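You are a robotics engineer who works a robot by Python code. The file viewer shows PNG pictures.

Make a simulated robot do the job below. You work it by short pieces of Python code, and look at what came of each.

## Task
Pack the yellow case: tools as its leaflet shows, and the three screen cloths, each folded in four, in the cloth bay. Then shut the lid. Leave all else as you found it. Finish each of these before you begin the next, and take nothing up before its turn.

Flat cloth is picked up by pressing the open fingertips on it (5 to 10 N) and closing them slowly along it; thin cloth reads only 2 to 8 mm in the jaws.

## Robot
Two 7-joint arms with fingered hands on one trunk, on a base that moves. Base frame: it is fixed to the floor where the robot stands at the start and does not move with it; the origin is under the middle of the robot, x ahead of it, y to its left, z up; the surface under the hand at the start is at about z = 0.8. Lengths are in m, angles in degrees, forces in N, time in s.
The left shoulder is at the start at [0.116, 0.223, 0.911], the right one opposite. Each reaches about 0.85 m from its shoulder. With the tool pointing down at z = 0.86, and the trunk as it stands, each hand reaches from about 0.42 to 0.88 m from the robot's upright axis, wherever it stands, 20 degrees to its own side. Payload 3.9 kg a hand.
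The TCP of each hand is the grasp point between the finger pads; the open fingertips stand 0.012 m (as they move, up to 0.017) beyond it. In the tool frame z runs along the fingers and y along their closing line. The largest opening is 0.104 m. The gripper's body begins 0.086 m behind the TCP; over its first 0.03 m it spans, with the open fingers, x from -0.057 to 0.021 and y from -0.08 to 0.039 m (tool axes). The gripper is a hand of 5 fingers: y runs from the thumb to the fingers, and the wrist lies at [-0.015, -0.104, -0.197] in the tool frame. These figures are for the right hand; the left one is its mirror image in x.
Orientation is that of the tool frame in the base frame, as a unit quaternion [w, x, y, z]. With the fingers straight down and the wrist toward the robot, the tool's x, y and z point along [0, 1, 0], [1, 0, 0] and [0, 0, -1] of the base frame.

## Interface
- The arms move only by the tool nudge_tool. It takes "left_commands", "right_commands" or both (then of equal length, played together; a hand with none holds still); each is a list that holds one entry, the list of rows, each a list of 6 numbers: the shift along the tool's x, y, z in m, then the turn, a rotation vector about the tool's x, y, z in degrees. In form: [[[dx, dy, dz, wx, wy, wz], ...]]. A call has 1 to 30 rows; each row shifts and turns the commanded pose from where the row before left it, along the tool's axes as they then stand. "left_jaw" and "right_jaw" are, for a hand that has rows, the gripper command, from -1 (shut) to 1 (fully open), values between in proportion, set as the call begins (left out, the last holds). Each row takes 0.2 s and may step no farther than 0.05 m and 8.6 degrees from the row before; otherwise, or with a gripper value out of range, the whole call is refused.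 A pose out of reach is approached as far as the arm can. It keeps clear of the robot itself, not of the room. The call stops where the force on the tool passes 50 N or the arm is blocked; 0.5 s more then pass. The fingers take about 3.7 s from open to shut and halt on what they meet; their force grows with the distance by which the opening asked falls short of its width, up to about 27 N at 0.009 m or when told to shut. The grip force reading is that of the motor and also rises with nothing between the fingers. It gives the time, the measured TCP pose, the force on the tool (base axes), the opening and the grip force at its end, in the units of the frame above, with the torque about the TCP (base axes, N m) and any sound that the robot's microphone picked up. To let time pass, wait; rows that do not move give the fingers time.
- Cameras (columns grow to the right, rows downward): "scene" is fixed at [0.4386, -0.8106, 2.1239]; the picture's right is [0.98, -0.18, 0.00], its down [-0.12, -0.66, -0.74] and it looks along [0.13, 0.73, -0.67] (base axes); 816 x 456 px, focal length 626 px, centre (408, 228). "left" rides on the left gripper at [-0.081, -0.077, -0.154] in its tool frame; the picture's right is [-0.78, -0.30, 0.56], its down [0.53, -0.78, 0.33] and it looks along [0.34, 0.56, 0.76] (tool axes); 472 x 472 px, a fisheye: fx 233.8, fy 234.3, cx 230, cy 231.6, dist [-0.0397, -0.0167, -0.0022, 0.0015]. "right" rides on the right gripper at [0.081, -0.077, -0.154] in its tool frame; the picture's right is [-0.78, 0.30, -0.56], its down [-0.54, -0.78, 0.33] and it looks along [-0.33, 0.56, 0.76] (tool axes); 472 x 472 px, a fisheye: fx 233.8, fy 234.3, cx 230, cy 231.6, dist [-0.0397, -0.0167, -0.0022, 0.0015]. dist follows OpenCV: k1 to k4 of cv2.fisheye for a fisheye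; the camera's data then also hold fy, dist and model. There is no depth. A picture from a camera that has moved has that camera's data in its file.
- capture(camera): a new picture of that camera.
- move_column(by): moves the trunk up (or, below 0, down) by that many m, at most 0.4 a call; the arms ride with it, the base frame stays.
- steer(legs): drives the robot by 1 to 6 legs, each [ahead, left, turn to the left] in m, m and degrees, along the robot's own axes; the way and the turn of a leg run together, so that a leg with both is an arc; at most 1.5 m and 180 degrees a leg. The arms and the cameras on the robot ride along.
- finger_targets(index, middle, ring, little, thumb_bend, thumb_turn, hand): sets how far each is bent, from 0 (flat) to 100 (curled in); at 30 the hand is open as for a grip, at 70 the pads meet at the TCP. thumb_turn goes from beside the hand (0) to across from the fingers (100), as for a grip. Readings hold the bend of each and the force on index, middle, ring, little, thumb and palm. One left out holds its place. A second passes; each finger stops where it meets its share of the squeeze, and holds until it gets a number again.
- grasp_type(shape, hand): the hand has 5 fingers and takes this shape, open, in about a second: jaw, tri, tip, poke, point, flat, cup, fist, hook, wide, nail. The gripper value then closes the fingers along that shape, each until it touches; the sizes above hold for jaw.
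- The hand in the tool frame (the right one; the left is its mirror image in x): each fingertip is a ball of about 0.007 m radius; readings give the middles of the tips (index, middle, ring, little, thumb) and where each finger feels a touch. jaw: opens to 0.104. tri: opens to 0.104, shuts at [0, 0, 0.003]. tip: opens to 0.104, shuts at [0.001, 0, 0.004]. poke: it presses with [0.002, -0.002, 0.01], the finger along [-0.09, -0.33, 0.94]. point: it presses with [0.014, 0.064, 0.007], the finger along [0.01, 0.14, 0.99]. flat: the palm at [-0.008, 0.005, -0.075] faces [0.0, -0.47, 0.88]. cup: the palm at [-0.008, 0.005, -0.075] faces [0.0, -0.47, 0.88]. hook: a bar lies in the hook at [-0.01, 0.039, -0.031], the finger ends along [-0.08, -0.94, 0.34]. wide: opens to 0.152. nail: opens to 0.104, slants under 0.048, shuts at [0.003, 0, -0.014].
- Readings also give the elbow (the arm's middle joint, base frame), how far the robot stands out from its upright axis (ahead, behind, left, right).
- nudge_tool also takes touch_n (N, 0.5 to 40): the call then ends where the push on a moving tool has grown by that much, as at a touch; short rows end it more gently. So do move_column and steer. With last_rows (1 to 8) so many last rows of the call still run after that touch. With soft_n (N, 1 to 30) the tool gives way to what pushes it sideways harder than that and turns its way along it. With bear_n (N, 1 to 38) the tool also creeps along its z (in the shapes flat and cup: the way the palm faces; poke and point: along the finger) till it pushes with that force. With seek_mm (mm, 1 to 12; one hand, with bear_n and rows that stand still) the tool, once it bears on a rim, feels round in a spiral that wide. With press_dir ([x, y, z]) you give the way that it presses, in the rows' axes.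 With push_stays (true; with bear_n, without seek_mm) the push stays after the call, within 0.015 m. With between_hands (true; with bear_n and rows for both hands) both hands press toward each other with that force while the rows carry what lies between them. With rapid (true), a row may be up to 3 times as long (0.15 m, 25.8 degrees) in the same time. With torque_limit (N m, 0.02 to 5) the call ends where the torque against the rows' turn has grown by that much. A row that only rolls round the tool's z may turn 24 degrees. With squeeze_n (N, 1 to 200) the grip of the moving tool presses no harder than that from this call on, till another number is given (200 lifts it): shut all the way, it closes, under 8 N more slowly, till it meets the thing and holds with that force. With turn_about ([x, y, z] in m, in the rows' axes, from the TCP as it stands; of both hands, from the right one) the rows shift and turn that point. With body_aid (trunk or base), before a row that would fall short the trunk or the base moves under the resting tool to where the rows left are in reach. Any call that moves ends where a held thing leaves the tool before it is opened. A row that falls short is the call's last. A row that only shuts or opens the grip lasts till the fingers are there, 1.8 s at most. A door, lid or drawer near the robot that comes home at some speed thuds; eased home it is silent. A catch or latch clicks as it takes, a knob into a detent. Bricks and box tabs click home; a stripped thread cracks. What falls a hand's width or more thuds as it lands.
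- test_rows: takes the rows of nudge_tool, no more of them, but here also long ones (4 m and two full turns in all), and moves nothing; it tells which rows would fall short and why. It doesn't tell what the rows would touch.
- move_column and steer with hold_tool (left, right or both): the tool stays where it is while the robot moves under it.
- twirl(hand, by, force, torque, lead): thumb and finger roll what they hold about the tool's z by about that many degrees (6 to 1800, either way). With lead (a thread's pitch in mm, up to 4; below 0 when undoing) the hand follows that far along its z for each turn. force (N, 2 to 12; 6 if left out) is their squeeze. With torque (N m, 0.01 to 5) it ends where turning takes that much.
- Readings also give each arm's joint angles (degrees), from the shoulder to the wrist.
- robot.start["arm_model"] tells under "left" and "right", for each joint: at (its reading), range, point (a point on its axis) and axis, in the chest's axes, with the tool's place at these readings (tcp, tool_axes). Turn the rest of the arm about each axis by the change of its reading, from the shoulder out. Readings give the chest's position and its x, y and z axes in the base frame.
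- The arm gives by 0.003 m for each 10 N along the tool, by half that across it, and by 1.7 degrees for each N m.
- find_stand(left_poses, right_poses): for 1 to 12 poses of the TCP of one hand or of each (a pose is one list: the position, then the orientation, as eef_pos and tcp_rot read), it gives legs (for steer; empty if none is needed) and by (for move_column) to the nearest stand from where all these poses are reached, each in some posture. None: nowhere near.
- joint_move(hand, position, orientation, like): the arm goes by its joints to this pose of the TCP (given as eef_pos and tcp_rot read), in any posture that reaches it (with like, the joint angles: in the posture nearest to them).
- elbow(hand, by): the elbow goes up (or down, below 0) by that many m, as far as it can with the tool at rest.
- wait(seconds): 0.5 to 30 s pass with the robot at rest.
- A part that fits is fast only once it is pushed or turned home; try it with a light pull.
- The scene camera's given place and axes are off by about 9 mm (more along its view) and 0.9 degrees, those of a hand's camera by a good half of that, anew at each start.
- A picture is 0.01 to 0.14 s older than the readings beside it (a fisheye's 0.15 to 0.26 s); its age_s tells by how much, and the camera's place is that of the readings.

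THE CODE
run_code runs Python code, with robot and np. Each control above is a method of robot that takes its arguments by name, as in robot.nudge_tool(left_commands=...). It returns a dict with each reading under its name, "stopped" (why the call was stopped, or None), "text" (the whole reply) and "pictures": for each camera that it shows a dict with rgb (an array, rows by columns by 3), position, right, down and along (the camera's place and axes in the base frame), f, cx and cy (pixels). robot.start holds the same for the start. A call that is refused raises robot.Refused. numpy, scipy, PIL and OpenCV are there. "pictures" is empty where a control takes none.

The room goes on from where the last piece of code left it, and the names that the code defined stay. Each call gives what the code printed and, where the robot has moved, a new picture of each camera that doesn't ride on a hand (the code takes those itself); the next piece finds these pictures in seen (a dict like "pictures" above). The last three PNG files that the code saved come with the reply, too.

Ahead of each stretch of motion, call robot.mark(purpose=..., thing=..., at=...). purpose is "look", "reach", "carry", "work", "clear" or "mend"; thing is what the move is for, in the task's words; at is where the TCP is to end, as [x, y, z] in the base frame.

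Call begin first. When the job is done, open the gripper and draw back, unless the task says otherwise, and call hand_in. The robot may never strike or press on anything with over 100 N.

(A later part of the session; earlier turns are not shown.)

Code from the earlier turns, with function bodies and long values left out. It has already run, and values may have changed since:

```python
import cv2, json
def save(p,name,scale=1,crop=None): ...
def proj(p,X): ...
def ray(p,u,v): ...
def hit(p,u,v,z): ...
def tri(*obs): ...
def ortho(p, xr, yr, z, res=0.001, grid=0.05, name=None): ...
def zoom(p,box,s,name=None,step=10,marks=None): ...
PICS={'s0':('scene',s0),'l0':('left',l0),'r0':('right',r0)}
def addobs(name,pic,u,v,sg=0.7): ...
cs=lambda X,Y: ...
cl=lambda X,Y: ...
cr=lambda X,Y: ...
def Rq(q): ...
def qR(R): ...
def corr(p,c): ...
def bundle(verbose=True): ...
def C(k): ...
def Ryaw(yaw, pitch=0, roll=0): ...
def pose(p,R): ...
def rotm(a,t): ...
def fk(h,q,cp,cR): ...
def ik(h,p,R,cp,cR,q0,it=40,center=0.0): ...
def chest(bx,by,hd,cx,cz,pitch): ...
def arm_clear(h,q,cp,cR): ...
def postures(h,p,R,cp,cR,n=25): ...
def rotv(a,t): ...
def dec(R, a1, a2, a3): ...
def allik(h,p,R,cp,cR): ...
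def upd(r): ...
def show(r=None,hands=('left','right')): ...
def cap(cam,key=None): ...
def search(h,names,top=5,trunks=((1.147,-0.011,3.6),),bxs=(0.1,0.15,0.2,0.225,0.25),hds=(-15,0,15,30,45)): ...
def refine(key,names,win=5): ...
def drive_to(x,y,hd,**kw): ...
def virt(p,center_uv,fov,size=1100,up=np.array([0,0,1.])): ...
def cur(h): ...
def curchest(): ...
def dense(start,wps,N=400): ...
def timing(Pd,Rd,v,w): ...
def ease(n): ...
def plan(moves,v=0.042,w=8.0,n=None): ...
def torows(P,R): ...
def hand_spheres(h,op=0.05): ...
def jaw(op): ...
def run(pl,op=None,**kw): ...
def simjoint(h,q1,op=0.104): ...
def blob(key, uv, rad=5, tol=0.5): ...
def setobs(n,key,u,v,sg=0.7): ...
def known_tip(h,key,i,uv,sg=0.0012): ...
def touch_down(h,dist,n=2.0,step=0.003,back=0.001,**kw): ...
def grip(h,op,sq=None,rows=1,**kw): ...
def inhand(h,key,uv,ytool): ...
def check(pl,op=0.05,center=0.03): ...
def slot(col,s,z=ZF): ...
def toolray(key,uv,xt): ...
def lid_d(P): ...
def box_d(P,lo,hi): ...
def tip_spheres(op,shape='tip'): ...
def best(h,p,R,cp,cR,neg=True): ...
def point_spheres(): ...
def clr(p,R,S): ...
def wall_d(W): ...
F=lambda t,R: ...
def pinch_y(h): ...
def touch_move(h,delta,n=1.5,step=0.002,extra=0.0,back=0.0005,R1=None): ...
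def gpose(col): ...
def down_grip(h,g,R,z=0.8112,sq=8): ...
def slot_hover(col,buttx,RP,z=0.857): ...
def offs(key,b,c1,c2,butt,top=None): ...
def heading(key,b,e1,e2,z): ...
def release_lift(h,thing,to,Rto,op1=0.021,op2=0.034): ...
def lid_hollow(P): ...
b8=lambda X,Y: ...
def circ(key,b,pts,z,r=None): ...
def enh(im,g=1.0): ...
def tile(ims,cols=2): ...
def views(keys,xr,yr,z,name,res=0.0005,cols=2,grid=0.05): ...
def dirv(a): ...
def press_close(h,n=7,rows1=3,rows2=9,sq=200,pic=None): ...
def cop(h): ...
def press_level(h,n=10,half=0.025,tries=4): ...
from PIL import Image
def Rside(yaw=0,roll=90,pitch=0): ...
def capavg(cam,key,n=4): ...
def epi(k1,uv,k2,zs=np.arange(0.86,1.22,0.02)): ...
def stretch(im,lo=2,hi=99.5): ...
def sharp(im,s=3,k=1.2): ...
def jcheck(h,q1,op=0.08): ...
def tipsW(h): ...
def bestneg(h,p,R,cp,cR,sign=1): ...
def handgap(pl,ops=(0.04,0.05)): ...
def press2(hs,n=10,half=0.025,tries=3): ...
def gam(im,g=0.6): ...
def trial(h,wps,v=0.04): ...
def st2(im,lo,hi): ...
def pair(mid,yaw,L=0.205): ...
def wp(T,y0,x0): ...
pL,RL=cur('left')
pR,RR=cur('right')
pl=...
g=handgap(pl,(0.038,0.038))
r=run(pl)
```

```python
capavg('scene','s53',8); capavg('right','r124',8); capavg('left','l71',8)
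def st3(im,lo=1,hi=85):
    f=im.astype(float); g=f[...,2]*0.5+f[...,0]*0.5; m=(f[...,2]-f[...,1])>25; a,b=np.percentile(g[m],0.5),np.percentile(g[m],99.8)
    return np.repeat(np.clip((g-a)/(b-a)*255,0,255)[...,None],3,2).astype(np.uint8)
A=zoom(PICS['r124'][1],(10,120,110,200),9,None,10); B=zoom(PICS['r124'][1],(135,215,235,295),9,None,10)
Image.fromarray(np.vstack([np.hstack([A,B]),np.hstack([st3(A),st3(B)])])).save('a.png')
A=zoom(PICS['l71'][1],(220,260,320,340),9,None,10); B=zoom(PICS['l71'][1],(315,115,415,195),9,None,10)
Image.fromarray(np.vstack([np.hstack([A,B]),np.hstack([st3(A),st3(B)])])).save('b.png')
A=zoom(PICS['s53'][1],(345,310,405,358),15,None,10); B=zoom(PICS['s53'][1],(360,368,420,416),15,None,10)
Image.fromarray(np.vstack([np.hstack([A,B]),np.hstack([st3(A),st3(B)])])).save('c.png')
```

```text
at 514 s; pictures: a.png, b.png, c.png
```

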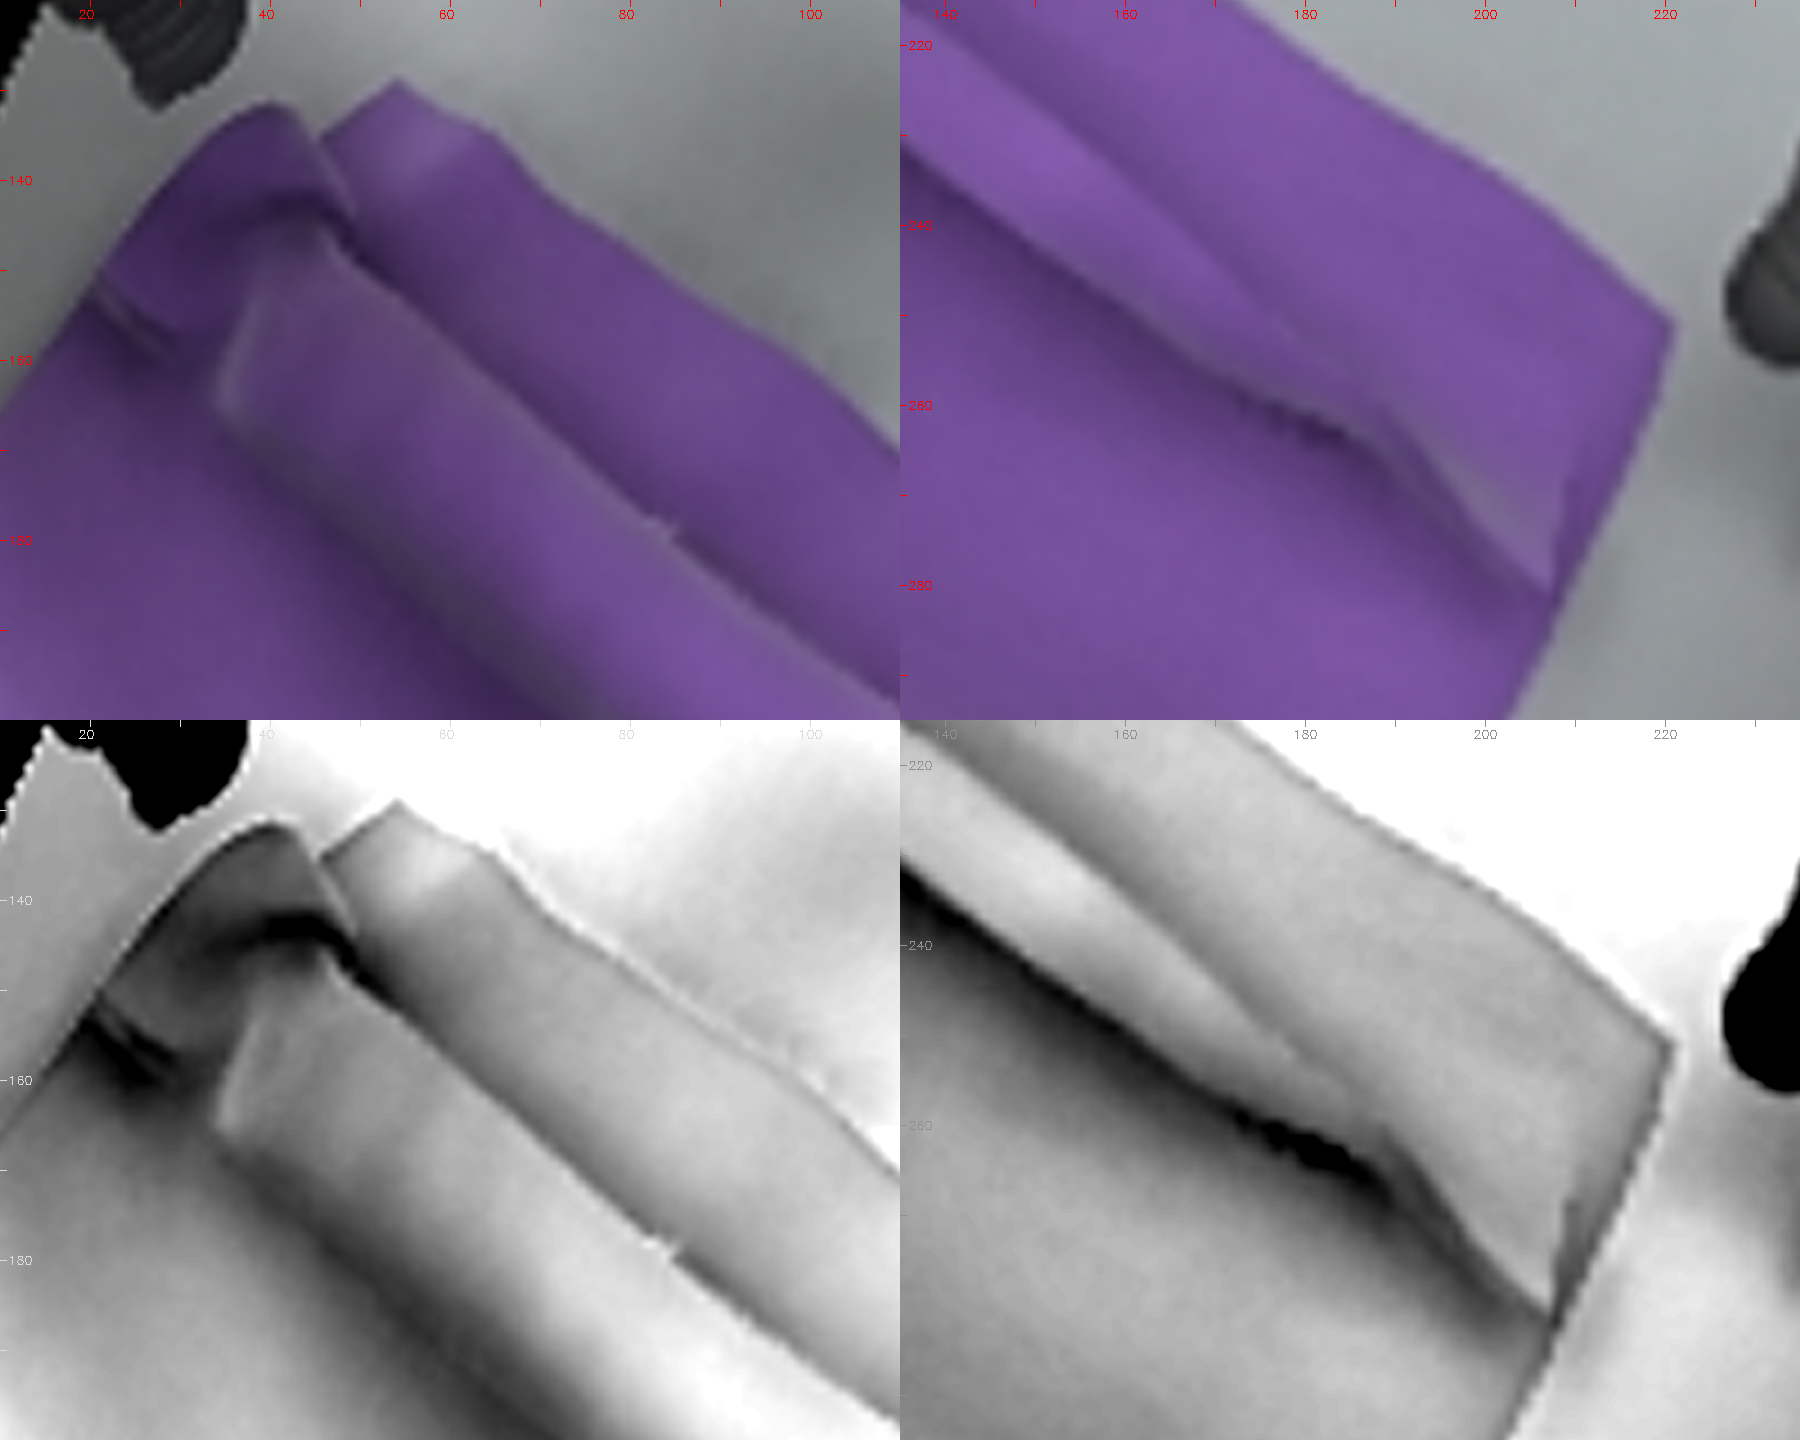

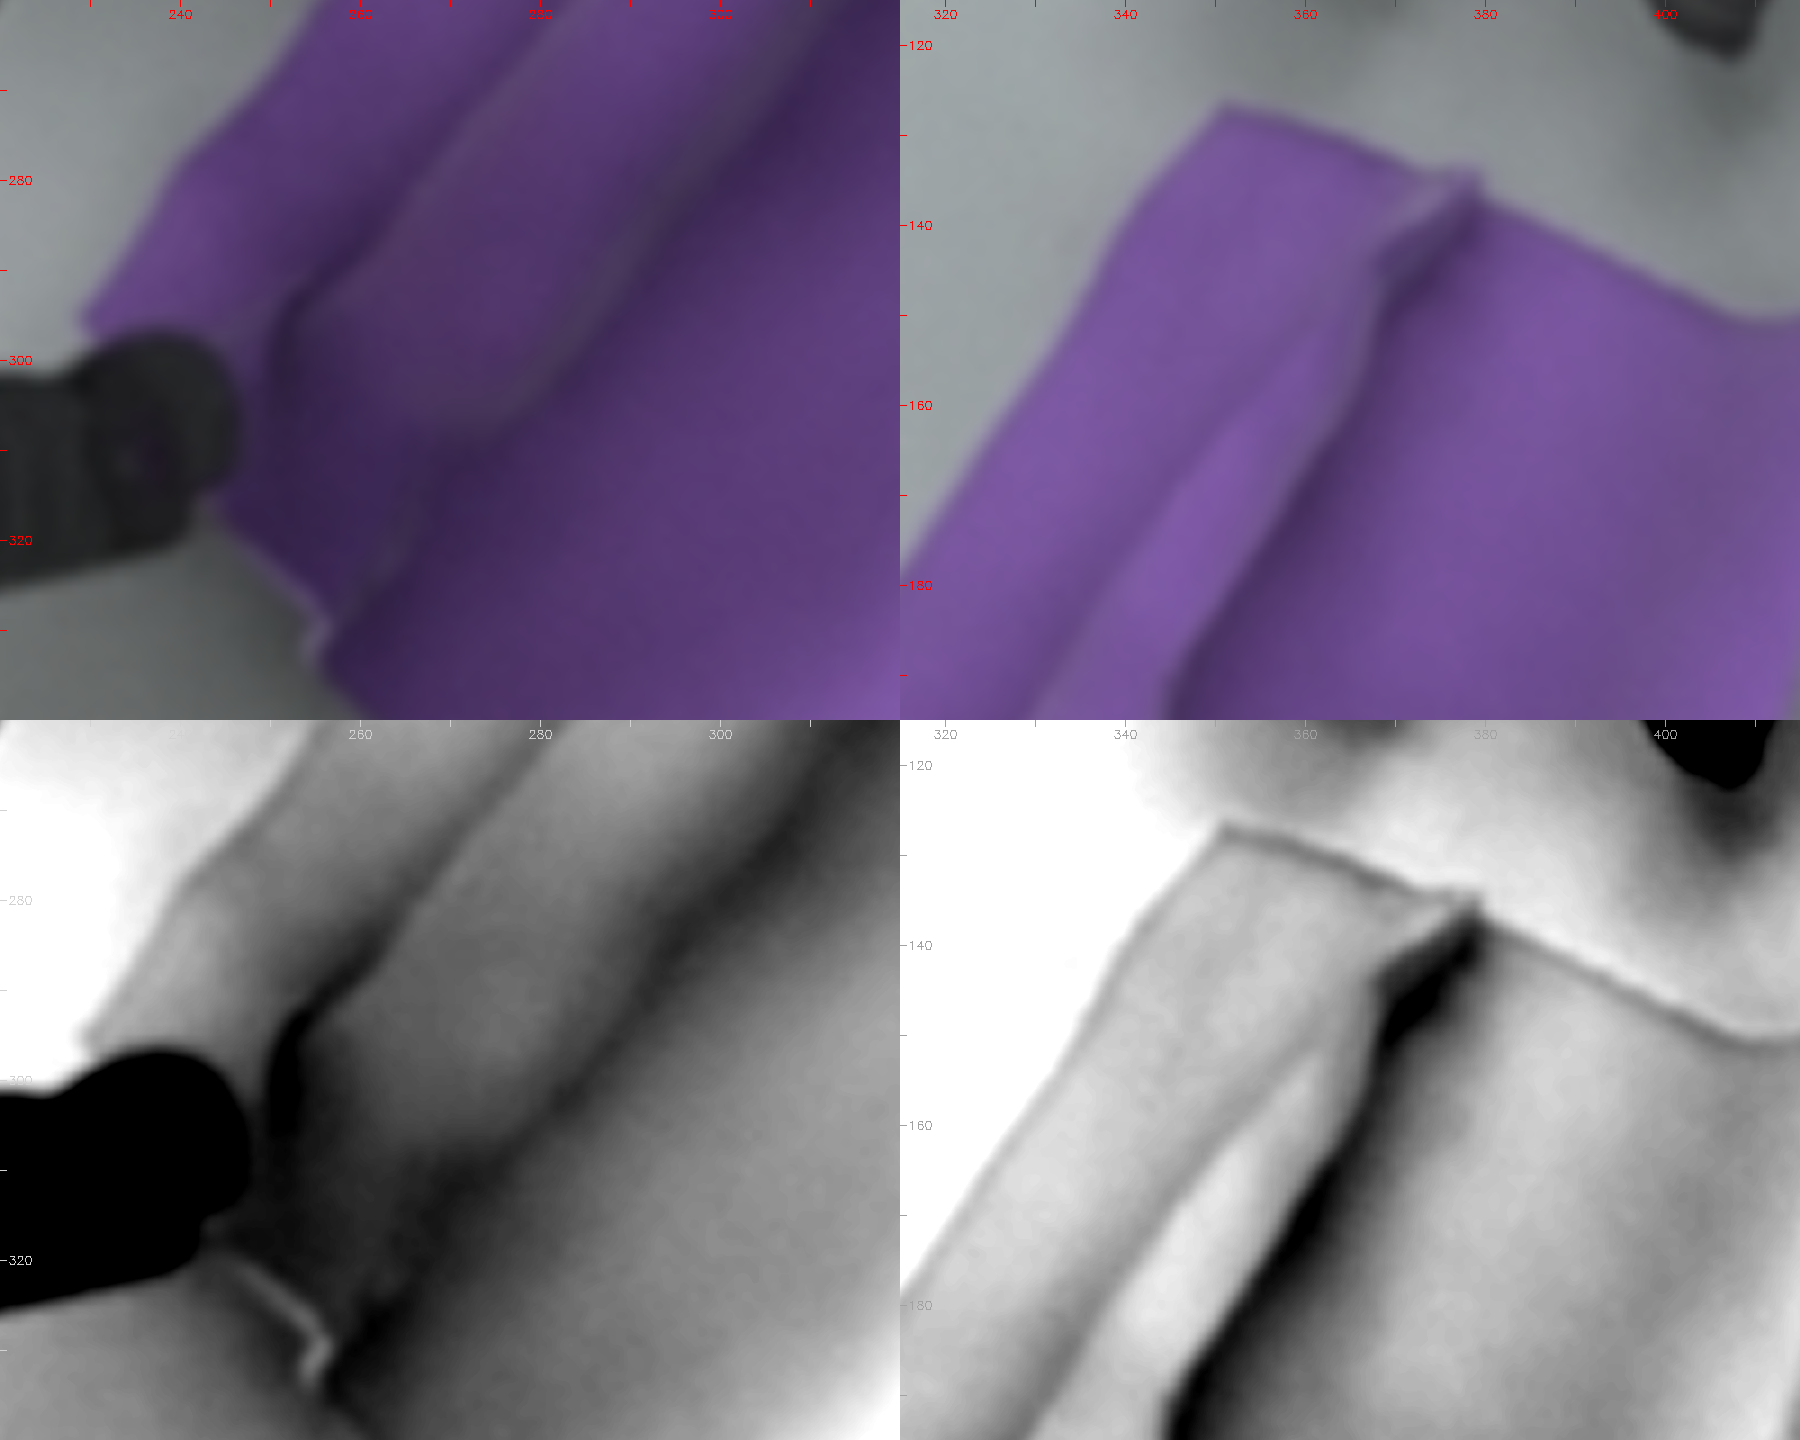

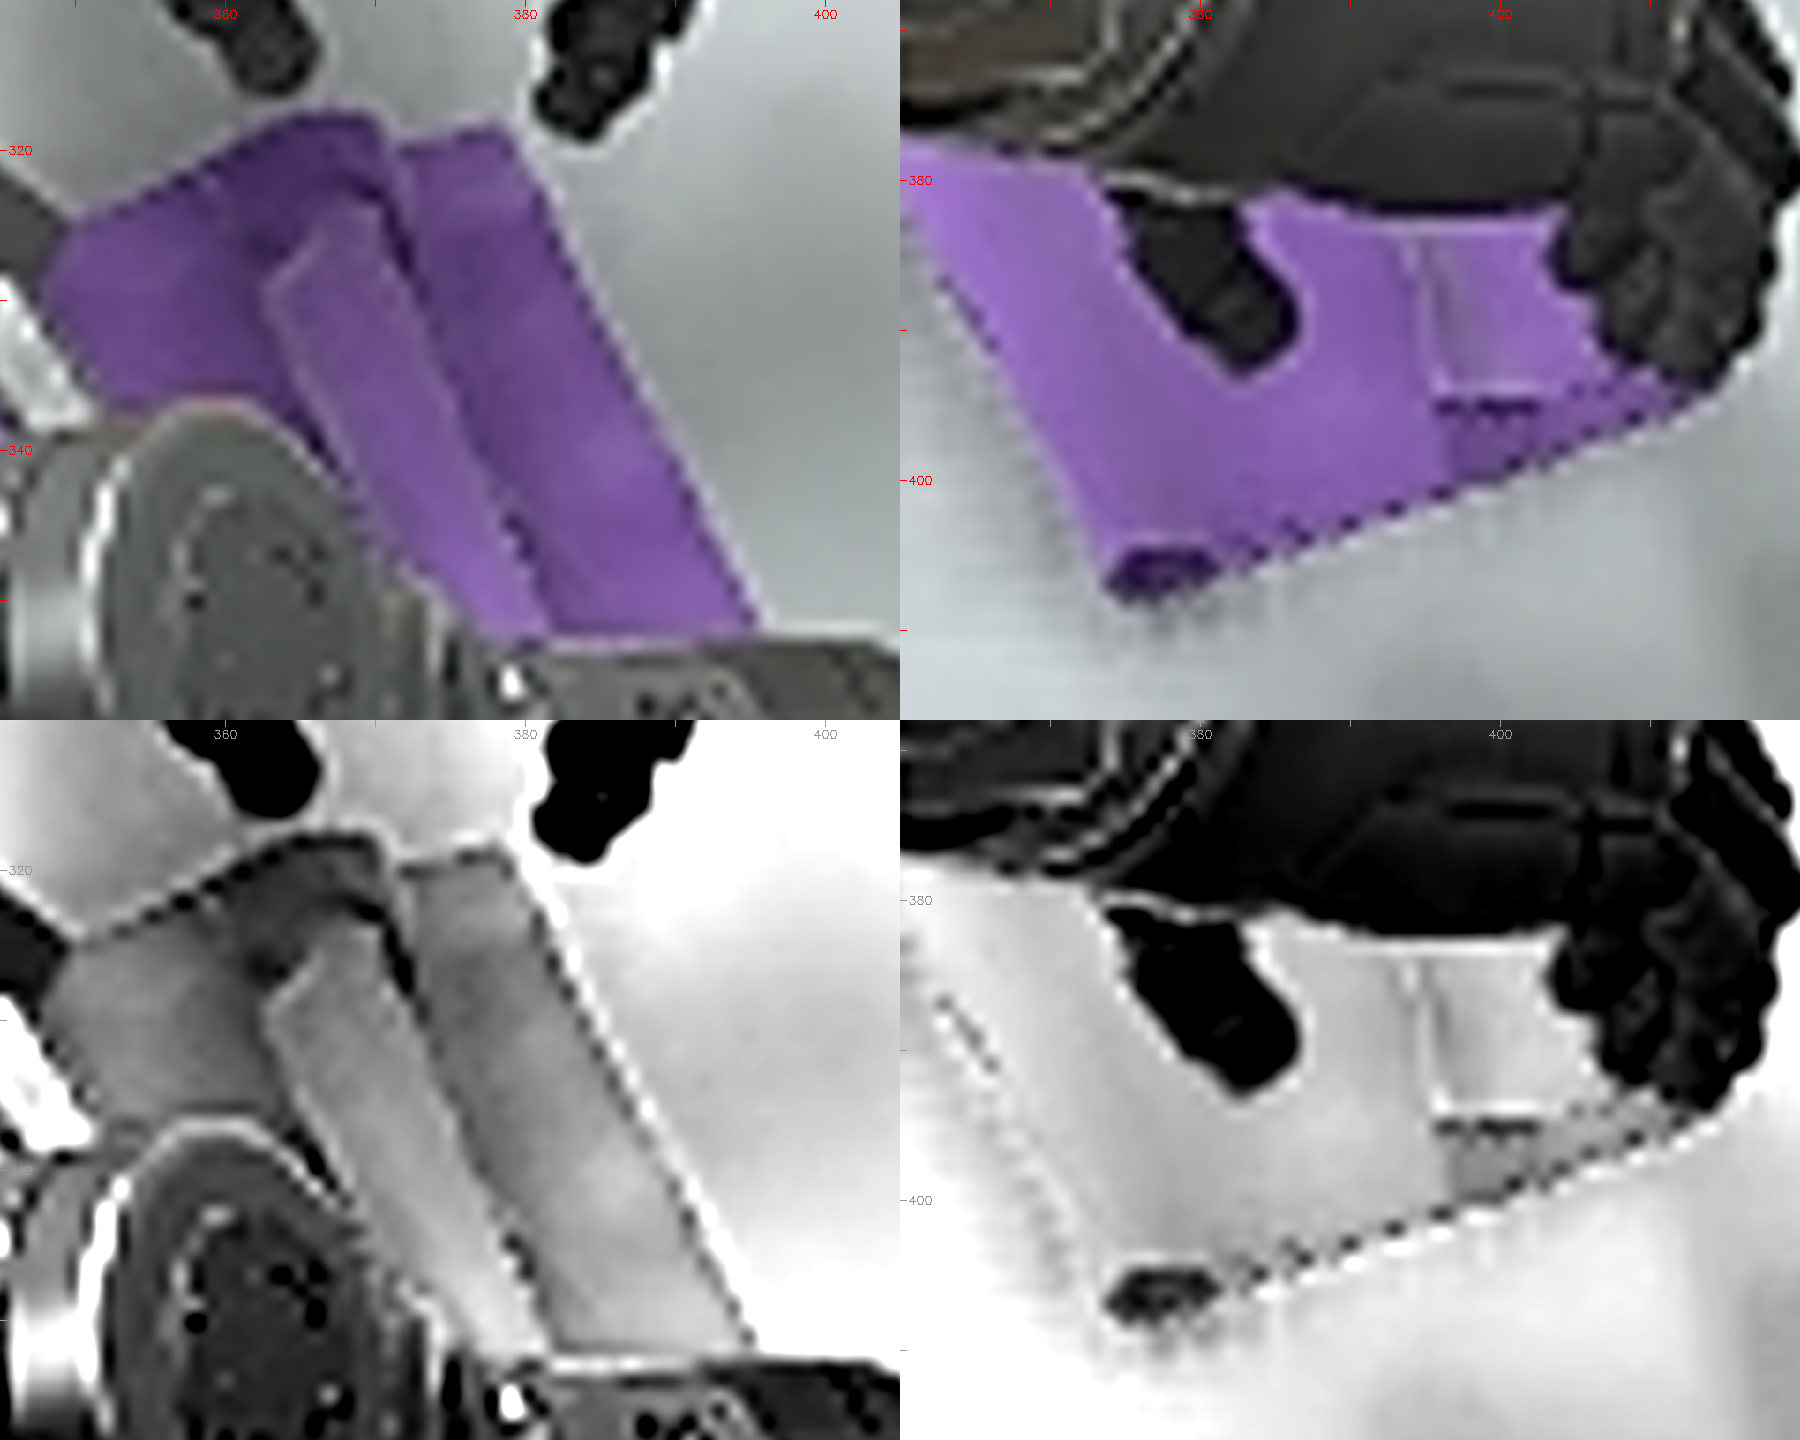

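```python
for nm,o in dict(near=[('s53',363,329),('r124',34,167),('l71',272,309)],far=[('s53',370,324),('r124',46,148),('l71',254,295)],spot=[('s53',379.5,345),('r124',85,178.5),('l71',296,243)],P4=[('s53',378.5,318.5),('r124',54,129),('l71',229,295)],bump=[('s53',369,317.5),('r124',41,131)],kink=[('r124',128,226),('l71',344,192)]).items():
    X,e=tri(*[(C(k),u,v) for k,u,v in o]); print(nm,X.round(4),np.round(e,4))
views(['l71','r124'],(0.44,0.56),(0.19,0.33),0.818,'a.png',res=0.00016,cols=2,grid=0.01)
```

```text
near [0.4743 0.2841 0.8056] [0.0025 0.0035 0.0015]
far [0.4947 0.2885 0.8167] [0.0025 0.0032 0.0013]
spot [0.5118 0.2236 0.8094] [0.001  0.0006 0.001 ]
P4 [0.5201 0.3185 0.8027] [0.0003 0.0008 0.0005]
bump [0.4943 0.3037 0.8288] [0.0006 0.0006]
kink [0.5122 0.1523 0.8171] [0.0009 0.0009]
at 514 s; pictures: a.png
```

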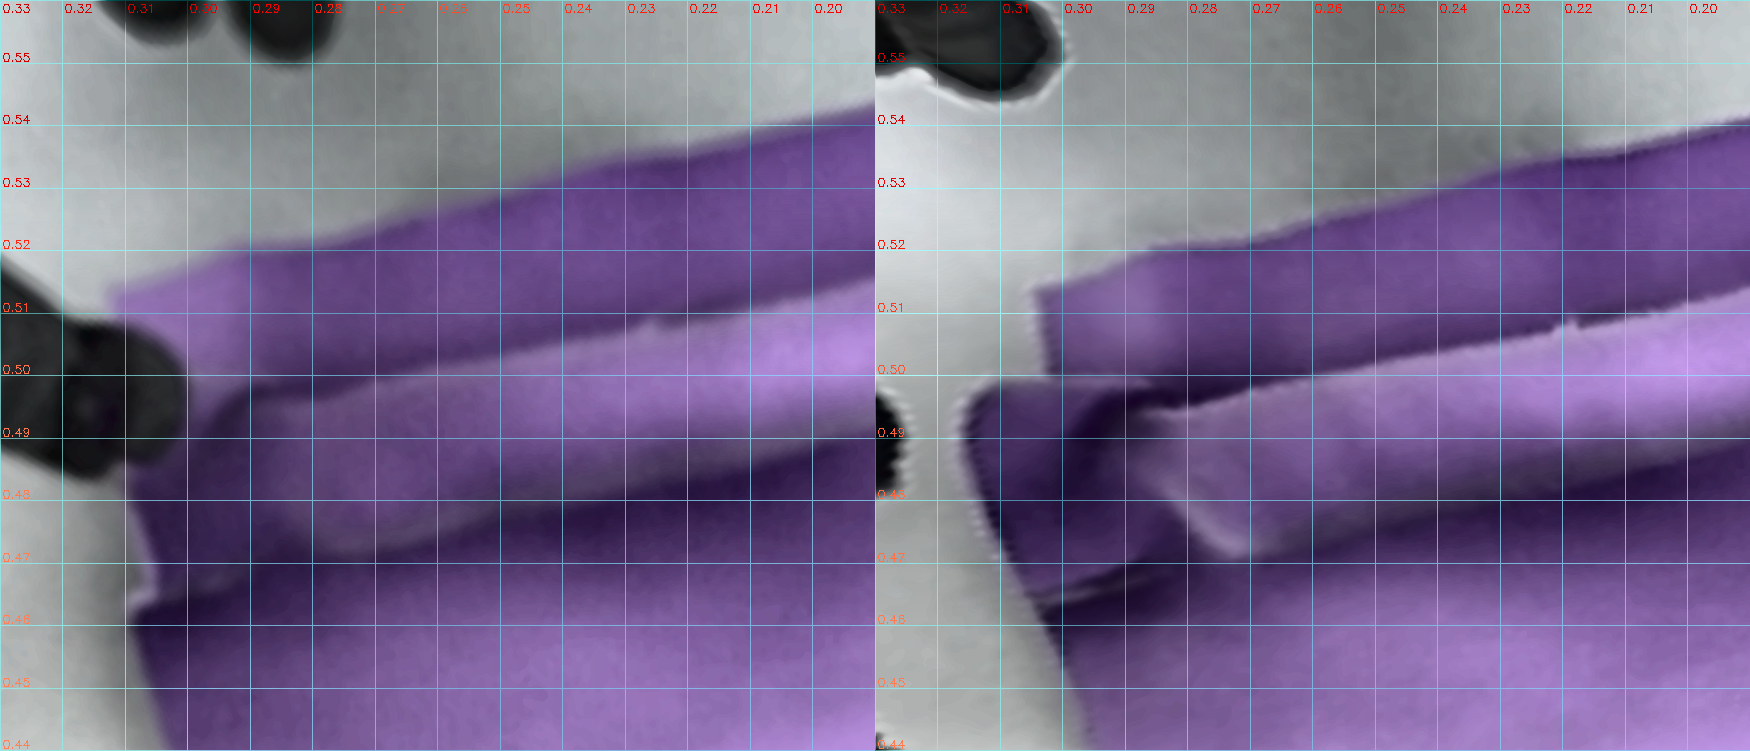

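```python
G=np.array([0.4846,0.180])
pl=plan({'left':[(np.array([0.495,0.225,0.862]),Ryaw(-50,-0.3,0)),(np.array([0.486,0.186,0.848]),Ryaw(-75,-0.3,0)),(np.r_[G,0.829],Ryaw(-79,-0.3,0))],
         'right':[(np.array([0.52,-0.02,0.895]),Ryaw(25,0,12)),(np.array([0.50,-0.075,0.93]),Ryaw(30,0,25))]},v=0.03,w=6.5)
ok=check(pl,0.04); g=handgap(pl,(0.04,0.038)); print(g.round(3))
if ok and g.min()>0.04:
    robot.mark(purpose='reach',thing='purple screen cloth',at=[0.485,0.18,0.814])
    r=run(pl,{'left':0.042}); show(r)
    capavg('scene','s54',3); capavg('right','r125',3); capavg('left','l72',3)
    ims=[]
    for k in ('l72','r125','s54'):
        im=ortho(C(k),(0.38,0.60),(0.02,0.34),0.805,res=0.0005,grid=0.05)
        for t in tipsW('left')[[0,1,4]]: cv2.circle(im,(int((0.34-t[1])/0.0005),int((0.60-t[0])/0.0005)),14,(255,255,0),1)
        ims.append(im)
    Image.fromarray(tile(ims,3)).save('a.png')
    Image.fromarray(tile([zoom(PICS['l72'][1],(0,0,472,472),2,None,20),gam(zoom(PICS['r125'][1],(0,0,472,472),2,None,20),0.8)],2)).save('b.png')
```

```text
left rows 12 ok True jmargin 26 arm-lid 0.196 hand-lid 0.144 (row 0) zmin 0.817 wall 0.379 elbz 1.14 q [94.0, 29.0, -112.0, 97.0, 100.0, -32.0, -20.0] elb [0.35 0.54 1.14]
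right rows 12 ok True jmargin 29 arm-lid 0.427 hand-lid 0.384 (row 0) zmin 0.852 wall 0.359 elbz 1.06 q [69.0, 71.0, -67.0, 103.0, 106.0, -54.0, 2.0] elb [ 0.19 -0.35  1.1 ]
test: every row is in reach
[0.064 0.076 0.097 0.122 0.147 0.173 0.177 0.177 0.177 0.177 0.179 0.182
 0.187]
t 517.4 stopped None base [0.035, 0.1757, 1.2] chest [0.0243, 0.1713, 1.1457]
left [0.4845, 0.1792, 0.829] yaw -79.0 z [ 0. -0. -1.] F [0.2, 0.1, -0.4] open 0.0393 gf 0.1 ff [0.0, 0.0, 0.0, 0.0, 0.0, 0.1] 
   q [96.9, 26.8, -115.9, 96.6, 103.8, -29.4, -20.7] elb [0.356, 0.534, 1.153]
right [0.5006, -0.0752, 0.9299] yaw 30.1 z [-0.21  0.37 -0.91] F [-0.1, -0.3, 0.2] open 0.0377 gf 0.1 ff [0.0, 0.2, 0.0, 0.0, 0.0, 0.1] 
   q [71.1, 71.4, -69.7, 103.1, 106.8, -52.7, 1.8] elb [0.189, -0.352, 1.103]
at 517 s; pictures: scene, a.png, b.png
```

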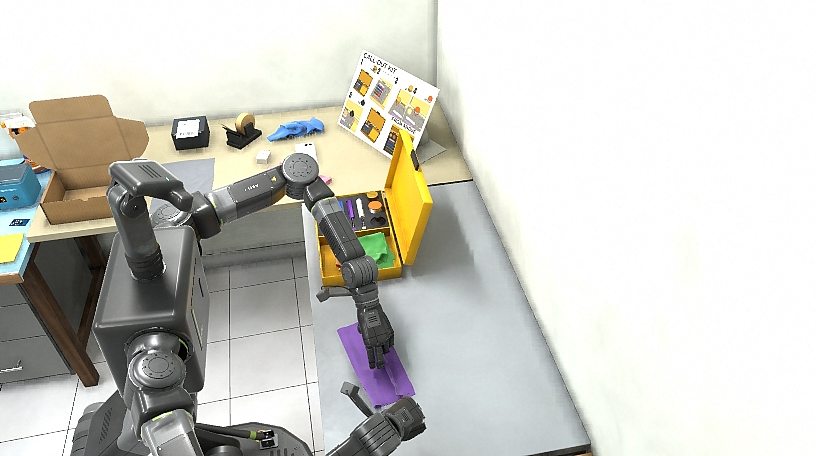

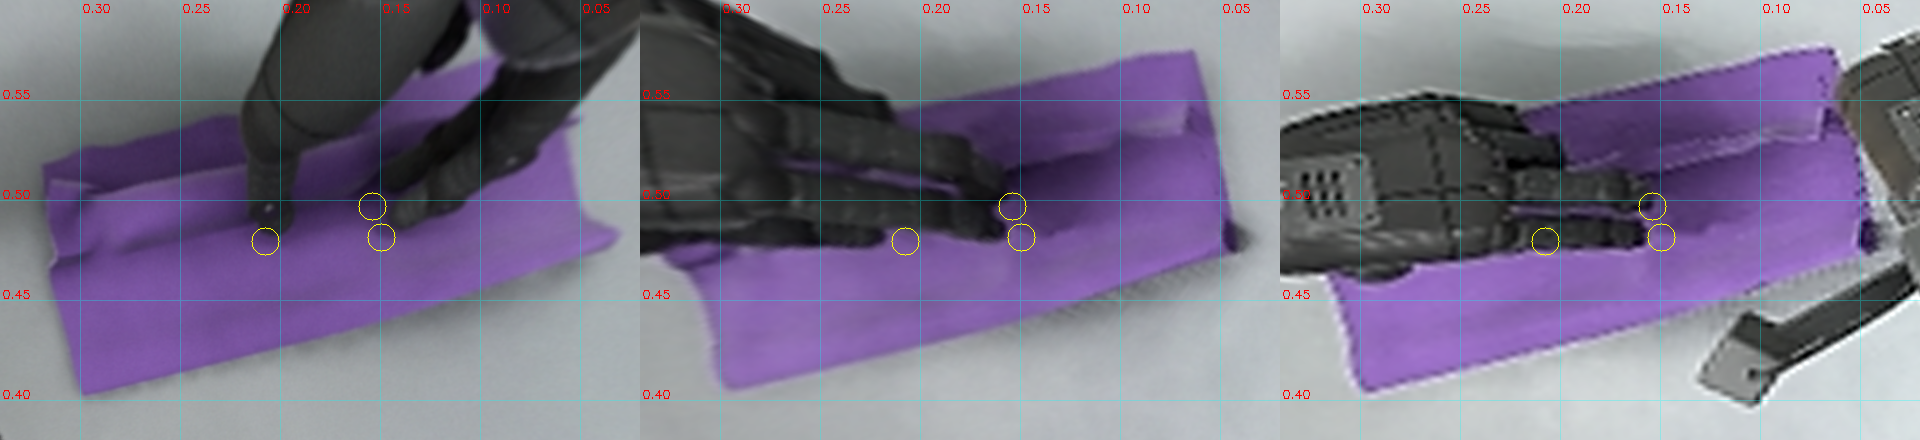

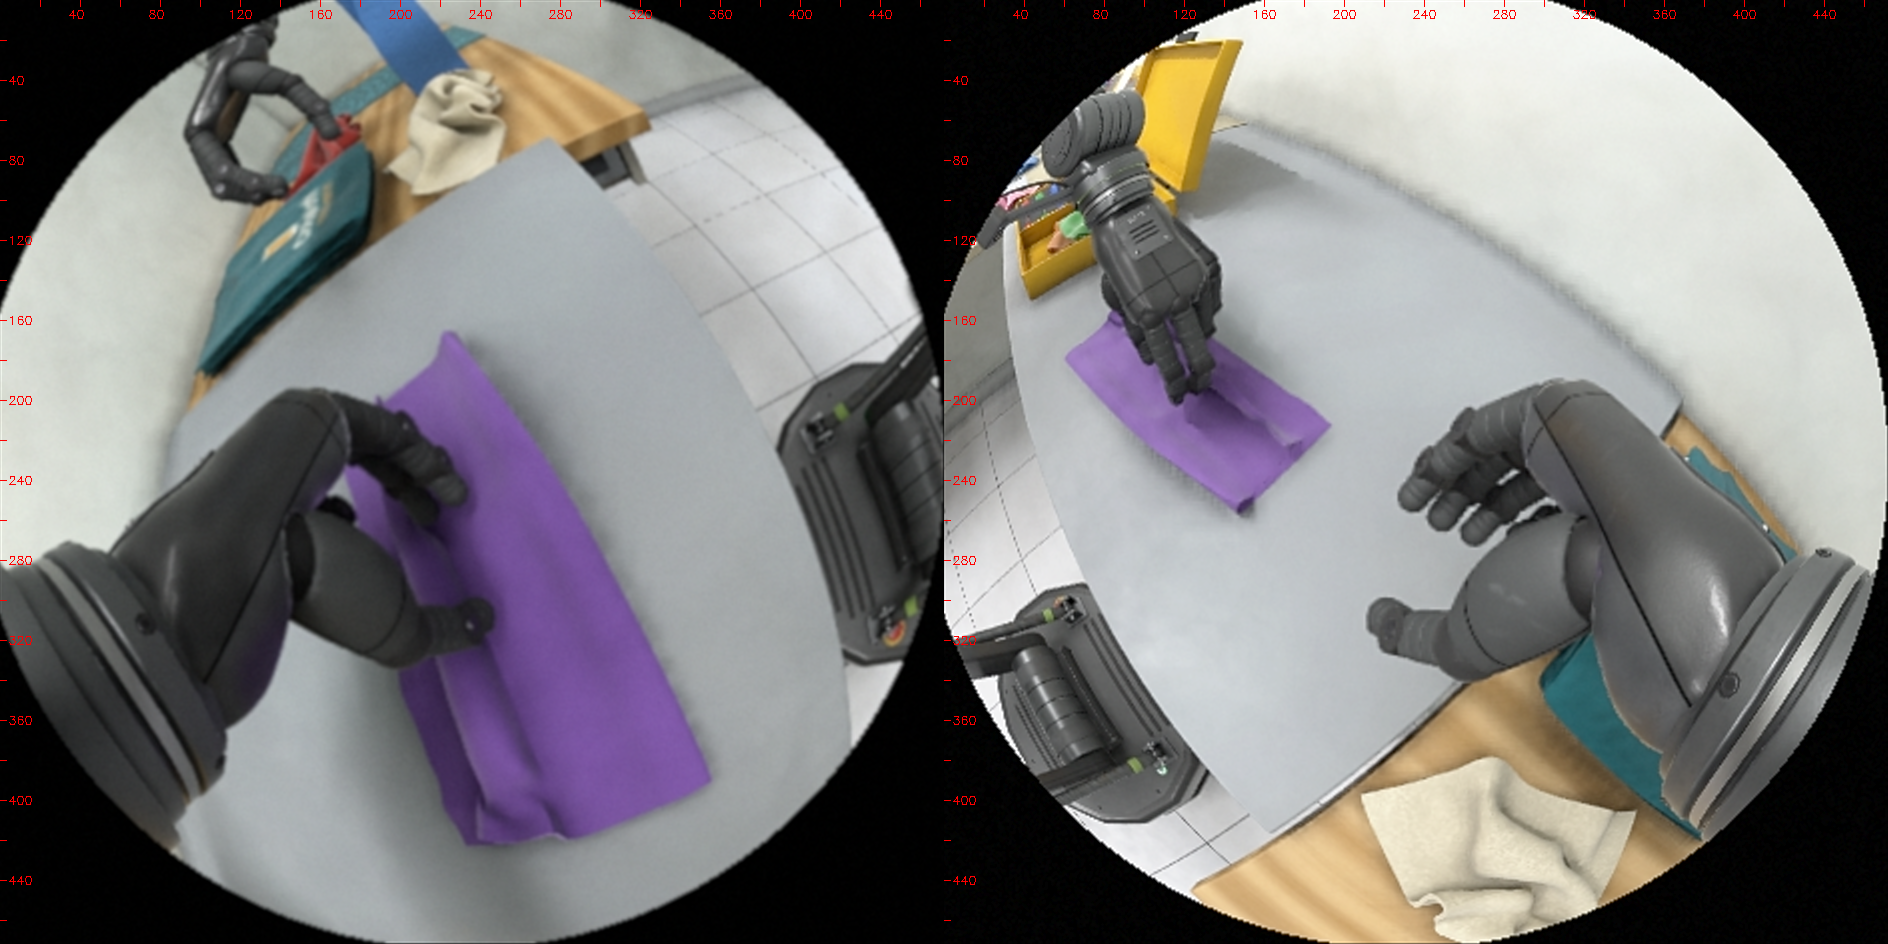

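```python
robot.mark(purpose='reach',thing='purple screen cloth',at=[0.485,0.18,0.814])
r=touch_move('left',np.array([0,0.0008,-0.012]),n=2,step=0.003,extra=0.006,back=0)
r=upd(robot.nudge_tool(left_commands=[[[0,0,0,0,0,0]]*3],bear_n=10)); print(cop('left')); show(r,('left',))
y,x,f=cop('left')
if abs(y)>0.012:
    w=float(np.clip(-y/0.027,-1,1))*0.7
    r=upd(robot.nudge_tool(left_commands=[[[0,0,0,w,0,0],[0,0,0,0,0,0],[0,0,0,0,0,0]]],bear_n=10)); print(cop('left')); show(r,('left',))
```

```text
(np.float64(0.01950042207990471), np.float64(-0.007693254266244194), np.float64(8.489052877234908))
t 520.7 stopped None base [0.035, 0.1757, 1.2] chest [0.023, 0.171, 1.1476]
left [0.4852, 0.1783, 0.8119] yaw -79.0 z [ 0.   -0.01 -1.  ] F [0.2, -1.3, 8.5] open 0.0372 gf 3.3 ff [0.1, 0.0, 0.0, 0.0, 0.0, 0.0] 
   q [94.7, 26.0, -116.8, 94.9, 103.7, -27.4, -22.3] elb [0.357, 0.53, 1.143]
(np.float64(0.004941582488953562), np.float64(-0.010164213346939822), np.float64(9.573604541438222))
t 521.9 stopped None base [0.035, 0.1756, 1.2] chest [0.023, 0.171, 1.1476]
left [0.4852, 0.1785, 0.8126] yaw -79.0 z [ 0.01 -0.02 -1.  ] F [0.5, -1.2, 9.6] open 0.033 gf 0.9 ff [0.0, 0.1, 0.0, 0.0, 0.0, 0.0] 
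   q [94.5, 26.4, -116.5, 95.1, 103.7, -27.1, -22.7] elb [0.356, 0.532, 1.142]
at 522 s; pictures: scene
```

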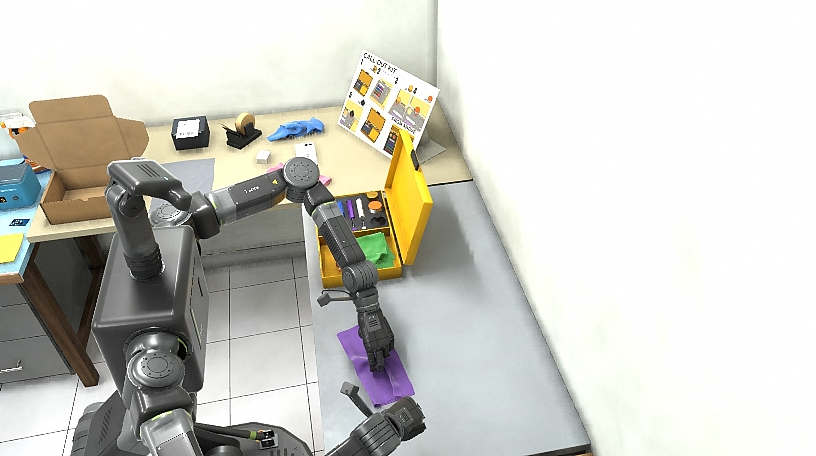

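```python
robot.mark(purpose='work',thing='purple screen cloth',at=[0.485,0.18,0.95])
r=upd(robot.nudge_tool(left_commands=[[[0,0,0,0,0,0]]*9],left_jaw=-1,bear_n=10)); show(r,('left',))
capavg('scene','s55',2); capavg('right','r126',2); capavg('left','l73',2)
views(['l73','r126','s55'],(0.38,0.60),(0.02,0.34),0.805,'a.png',res=0.0005,cols=3,grid=0.05)
Image.fromarray(tile([zoom(PICS['l73'][1],(150,150,400,430),3.4,None,20),gam(zoom(PICS['r126'][1],(50,120,210,299),5.32,None,20),0.8)],2)).save('b.png')
```

```text
t 524.4 stopped None base [0.035, 0.1757, 1.2] chest [0.0226, 0.1715, 1.1476]
left [0.4853, 0.1791, 0.8123] yaw -79.1 z [ 0.01 -0.02 -1.  ] F [0.2, 1.4, 10.9] open 0.0065 gf 26.9 ff [0.0, 0.0, 0.0, 0.1, 0.0, 0.0] 
   q [94.4, 26.4, -116.4, 95.0, 103.6, -27.2, -22.8] elb [0.356, 0.532, 1.141]
at 525 s; pictures: scene, a.png, b.png
```

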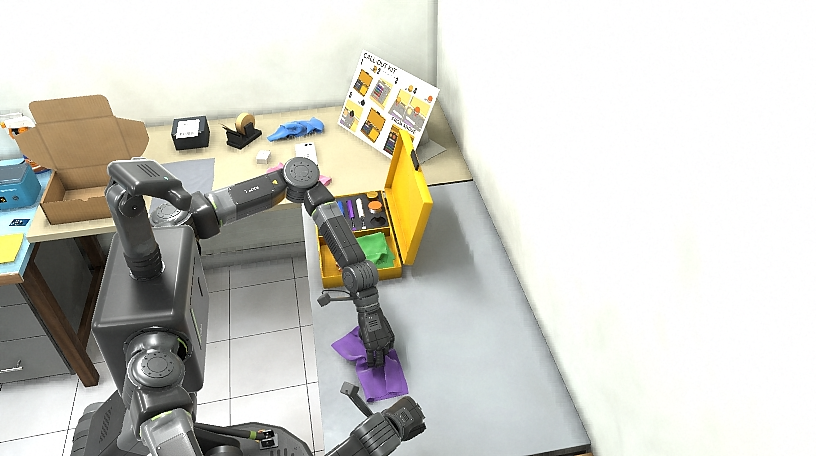

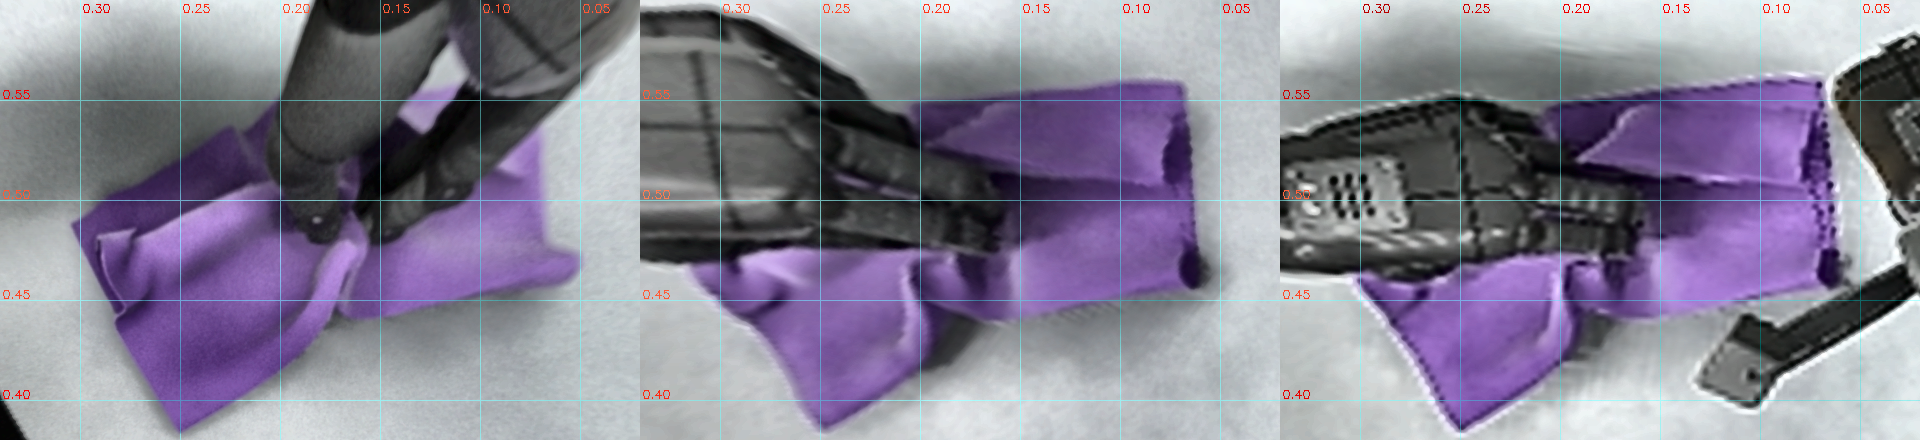

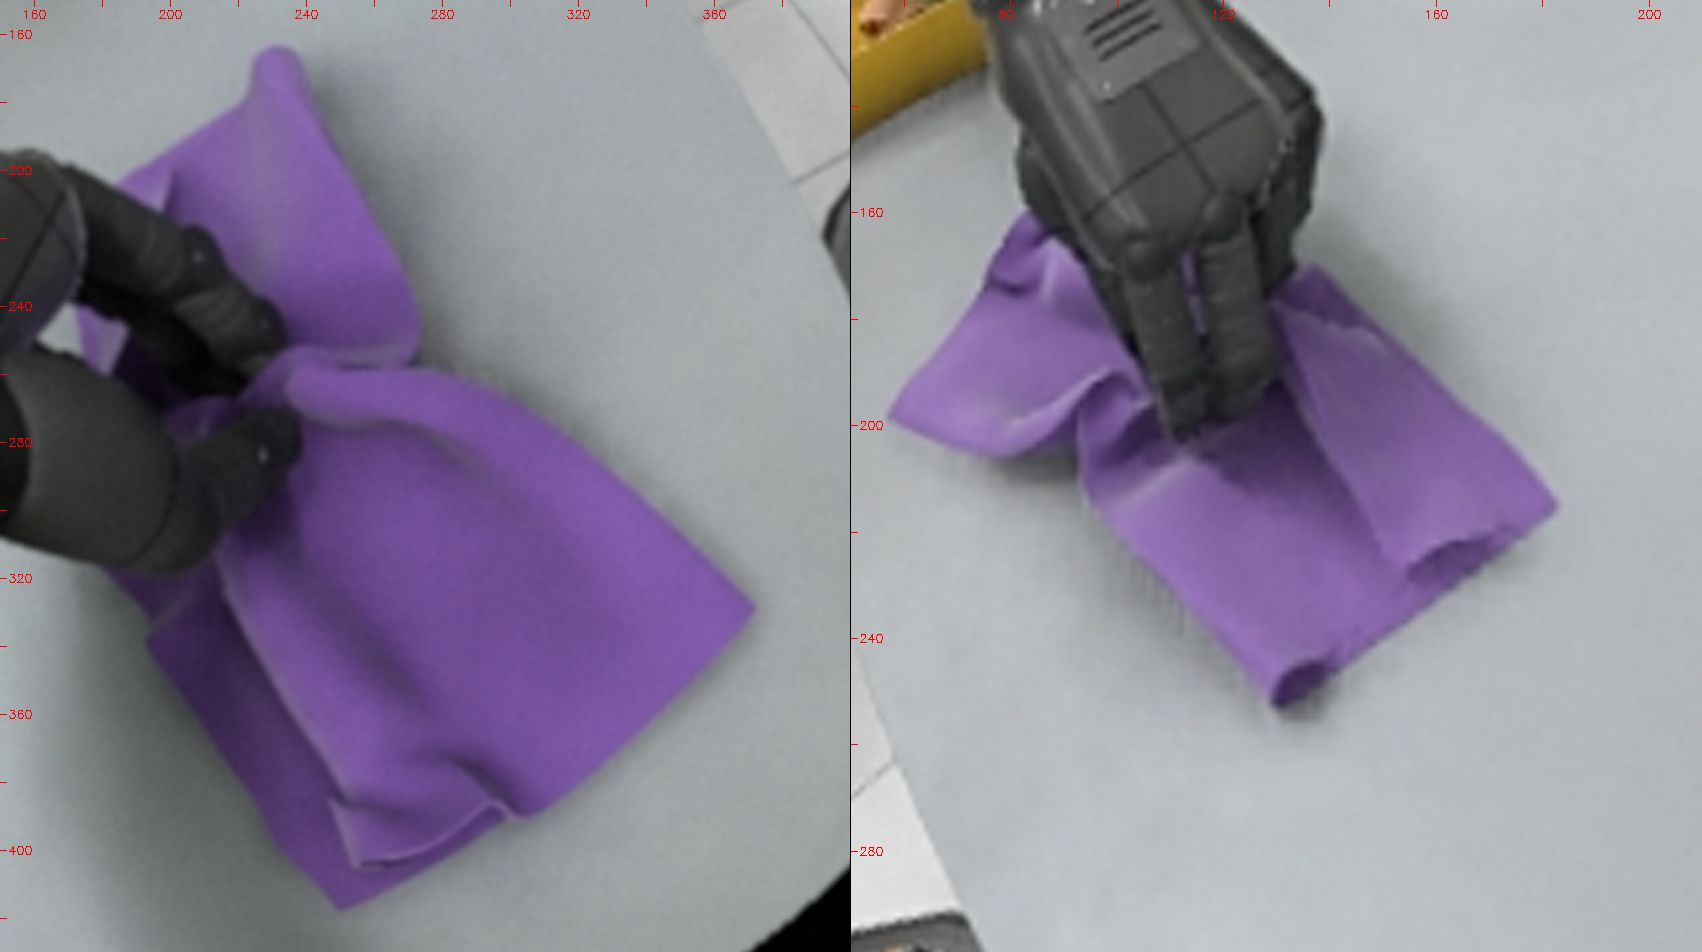

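```python
pL,RL=cur('left')
pl=plan({'left':[(pL+np.array([0,0,0.05]),Ryaw(-80)),(np.array([0.485,0.184,0.955]),Ryaw(-84))]},v=0.014,w=3)
if check(pl,0.006):
    robot.mark(purpose='work',thing='purple screen cloth',at=[0.485,0.184,0.955])
    r=run(pl); show(r,('left',))
    capavg('scene','s56',2); capavg('right','r127',2); capavg('left','l74',2)
    capavg('scene','s56',4); capavg('right','r127',4); capavg('left','l74',3)
    Image.fromarray(np.hstack([zoom(PICS['s56'][1],(330,290,420,390),9,None,10),gam(virt(C('r127'),proj(C('r127'),np.array([0.49,0.18,0.89])),36,900),0.8)])).save('a.png')
    Image.fromarray(zoom(PICS['l74'][1],(150,170,380,400),4,None,20)).save('b.png')
```

```text
left rows 12 ok True jmargin 32 arm-lid 0.193 hand-lid 0.198 (row 0) zmin 0.800 wall 0.403 elbz 1.14 q [97.0, 32.0, -93.0, 98.0, 107.0, -54.0, -24.0] elb [0.34 0.56 1.16]
test: every row is in reach
t 530.2 stopped None base [0.035, 0.1757, 1.2] chest [0.0236, 0.1713, 1.1485]
left [0.4852, 0.1844, 0.9496] yaw -83.9 z [-0.  0. -1.] F [0.3, 0.6, -0.5] open 0.0005 gf 26.8 ff [0.1, 0.1, 0.0, 0.0, 0.0, 0.1] 
   q [105.9, 30.1, -106.3, 98.2, 115.9, -44.7, -27.7] elb [0.342, 0.55, 1.204]
at 531 s; pictures: scene, a.png, b.png
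```

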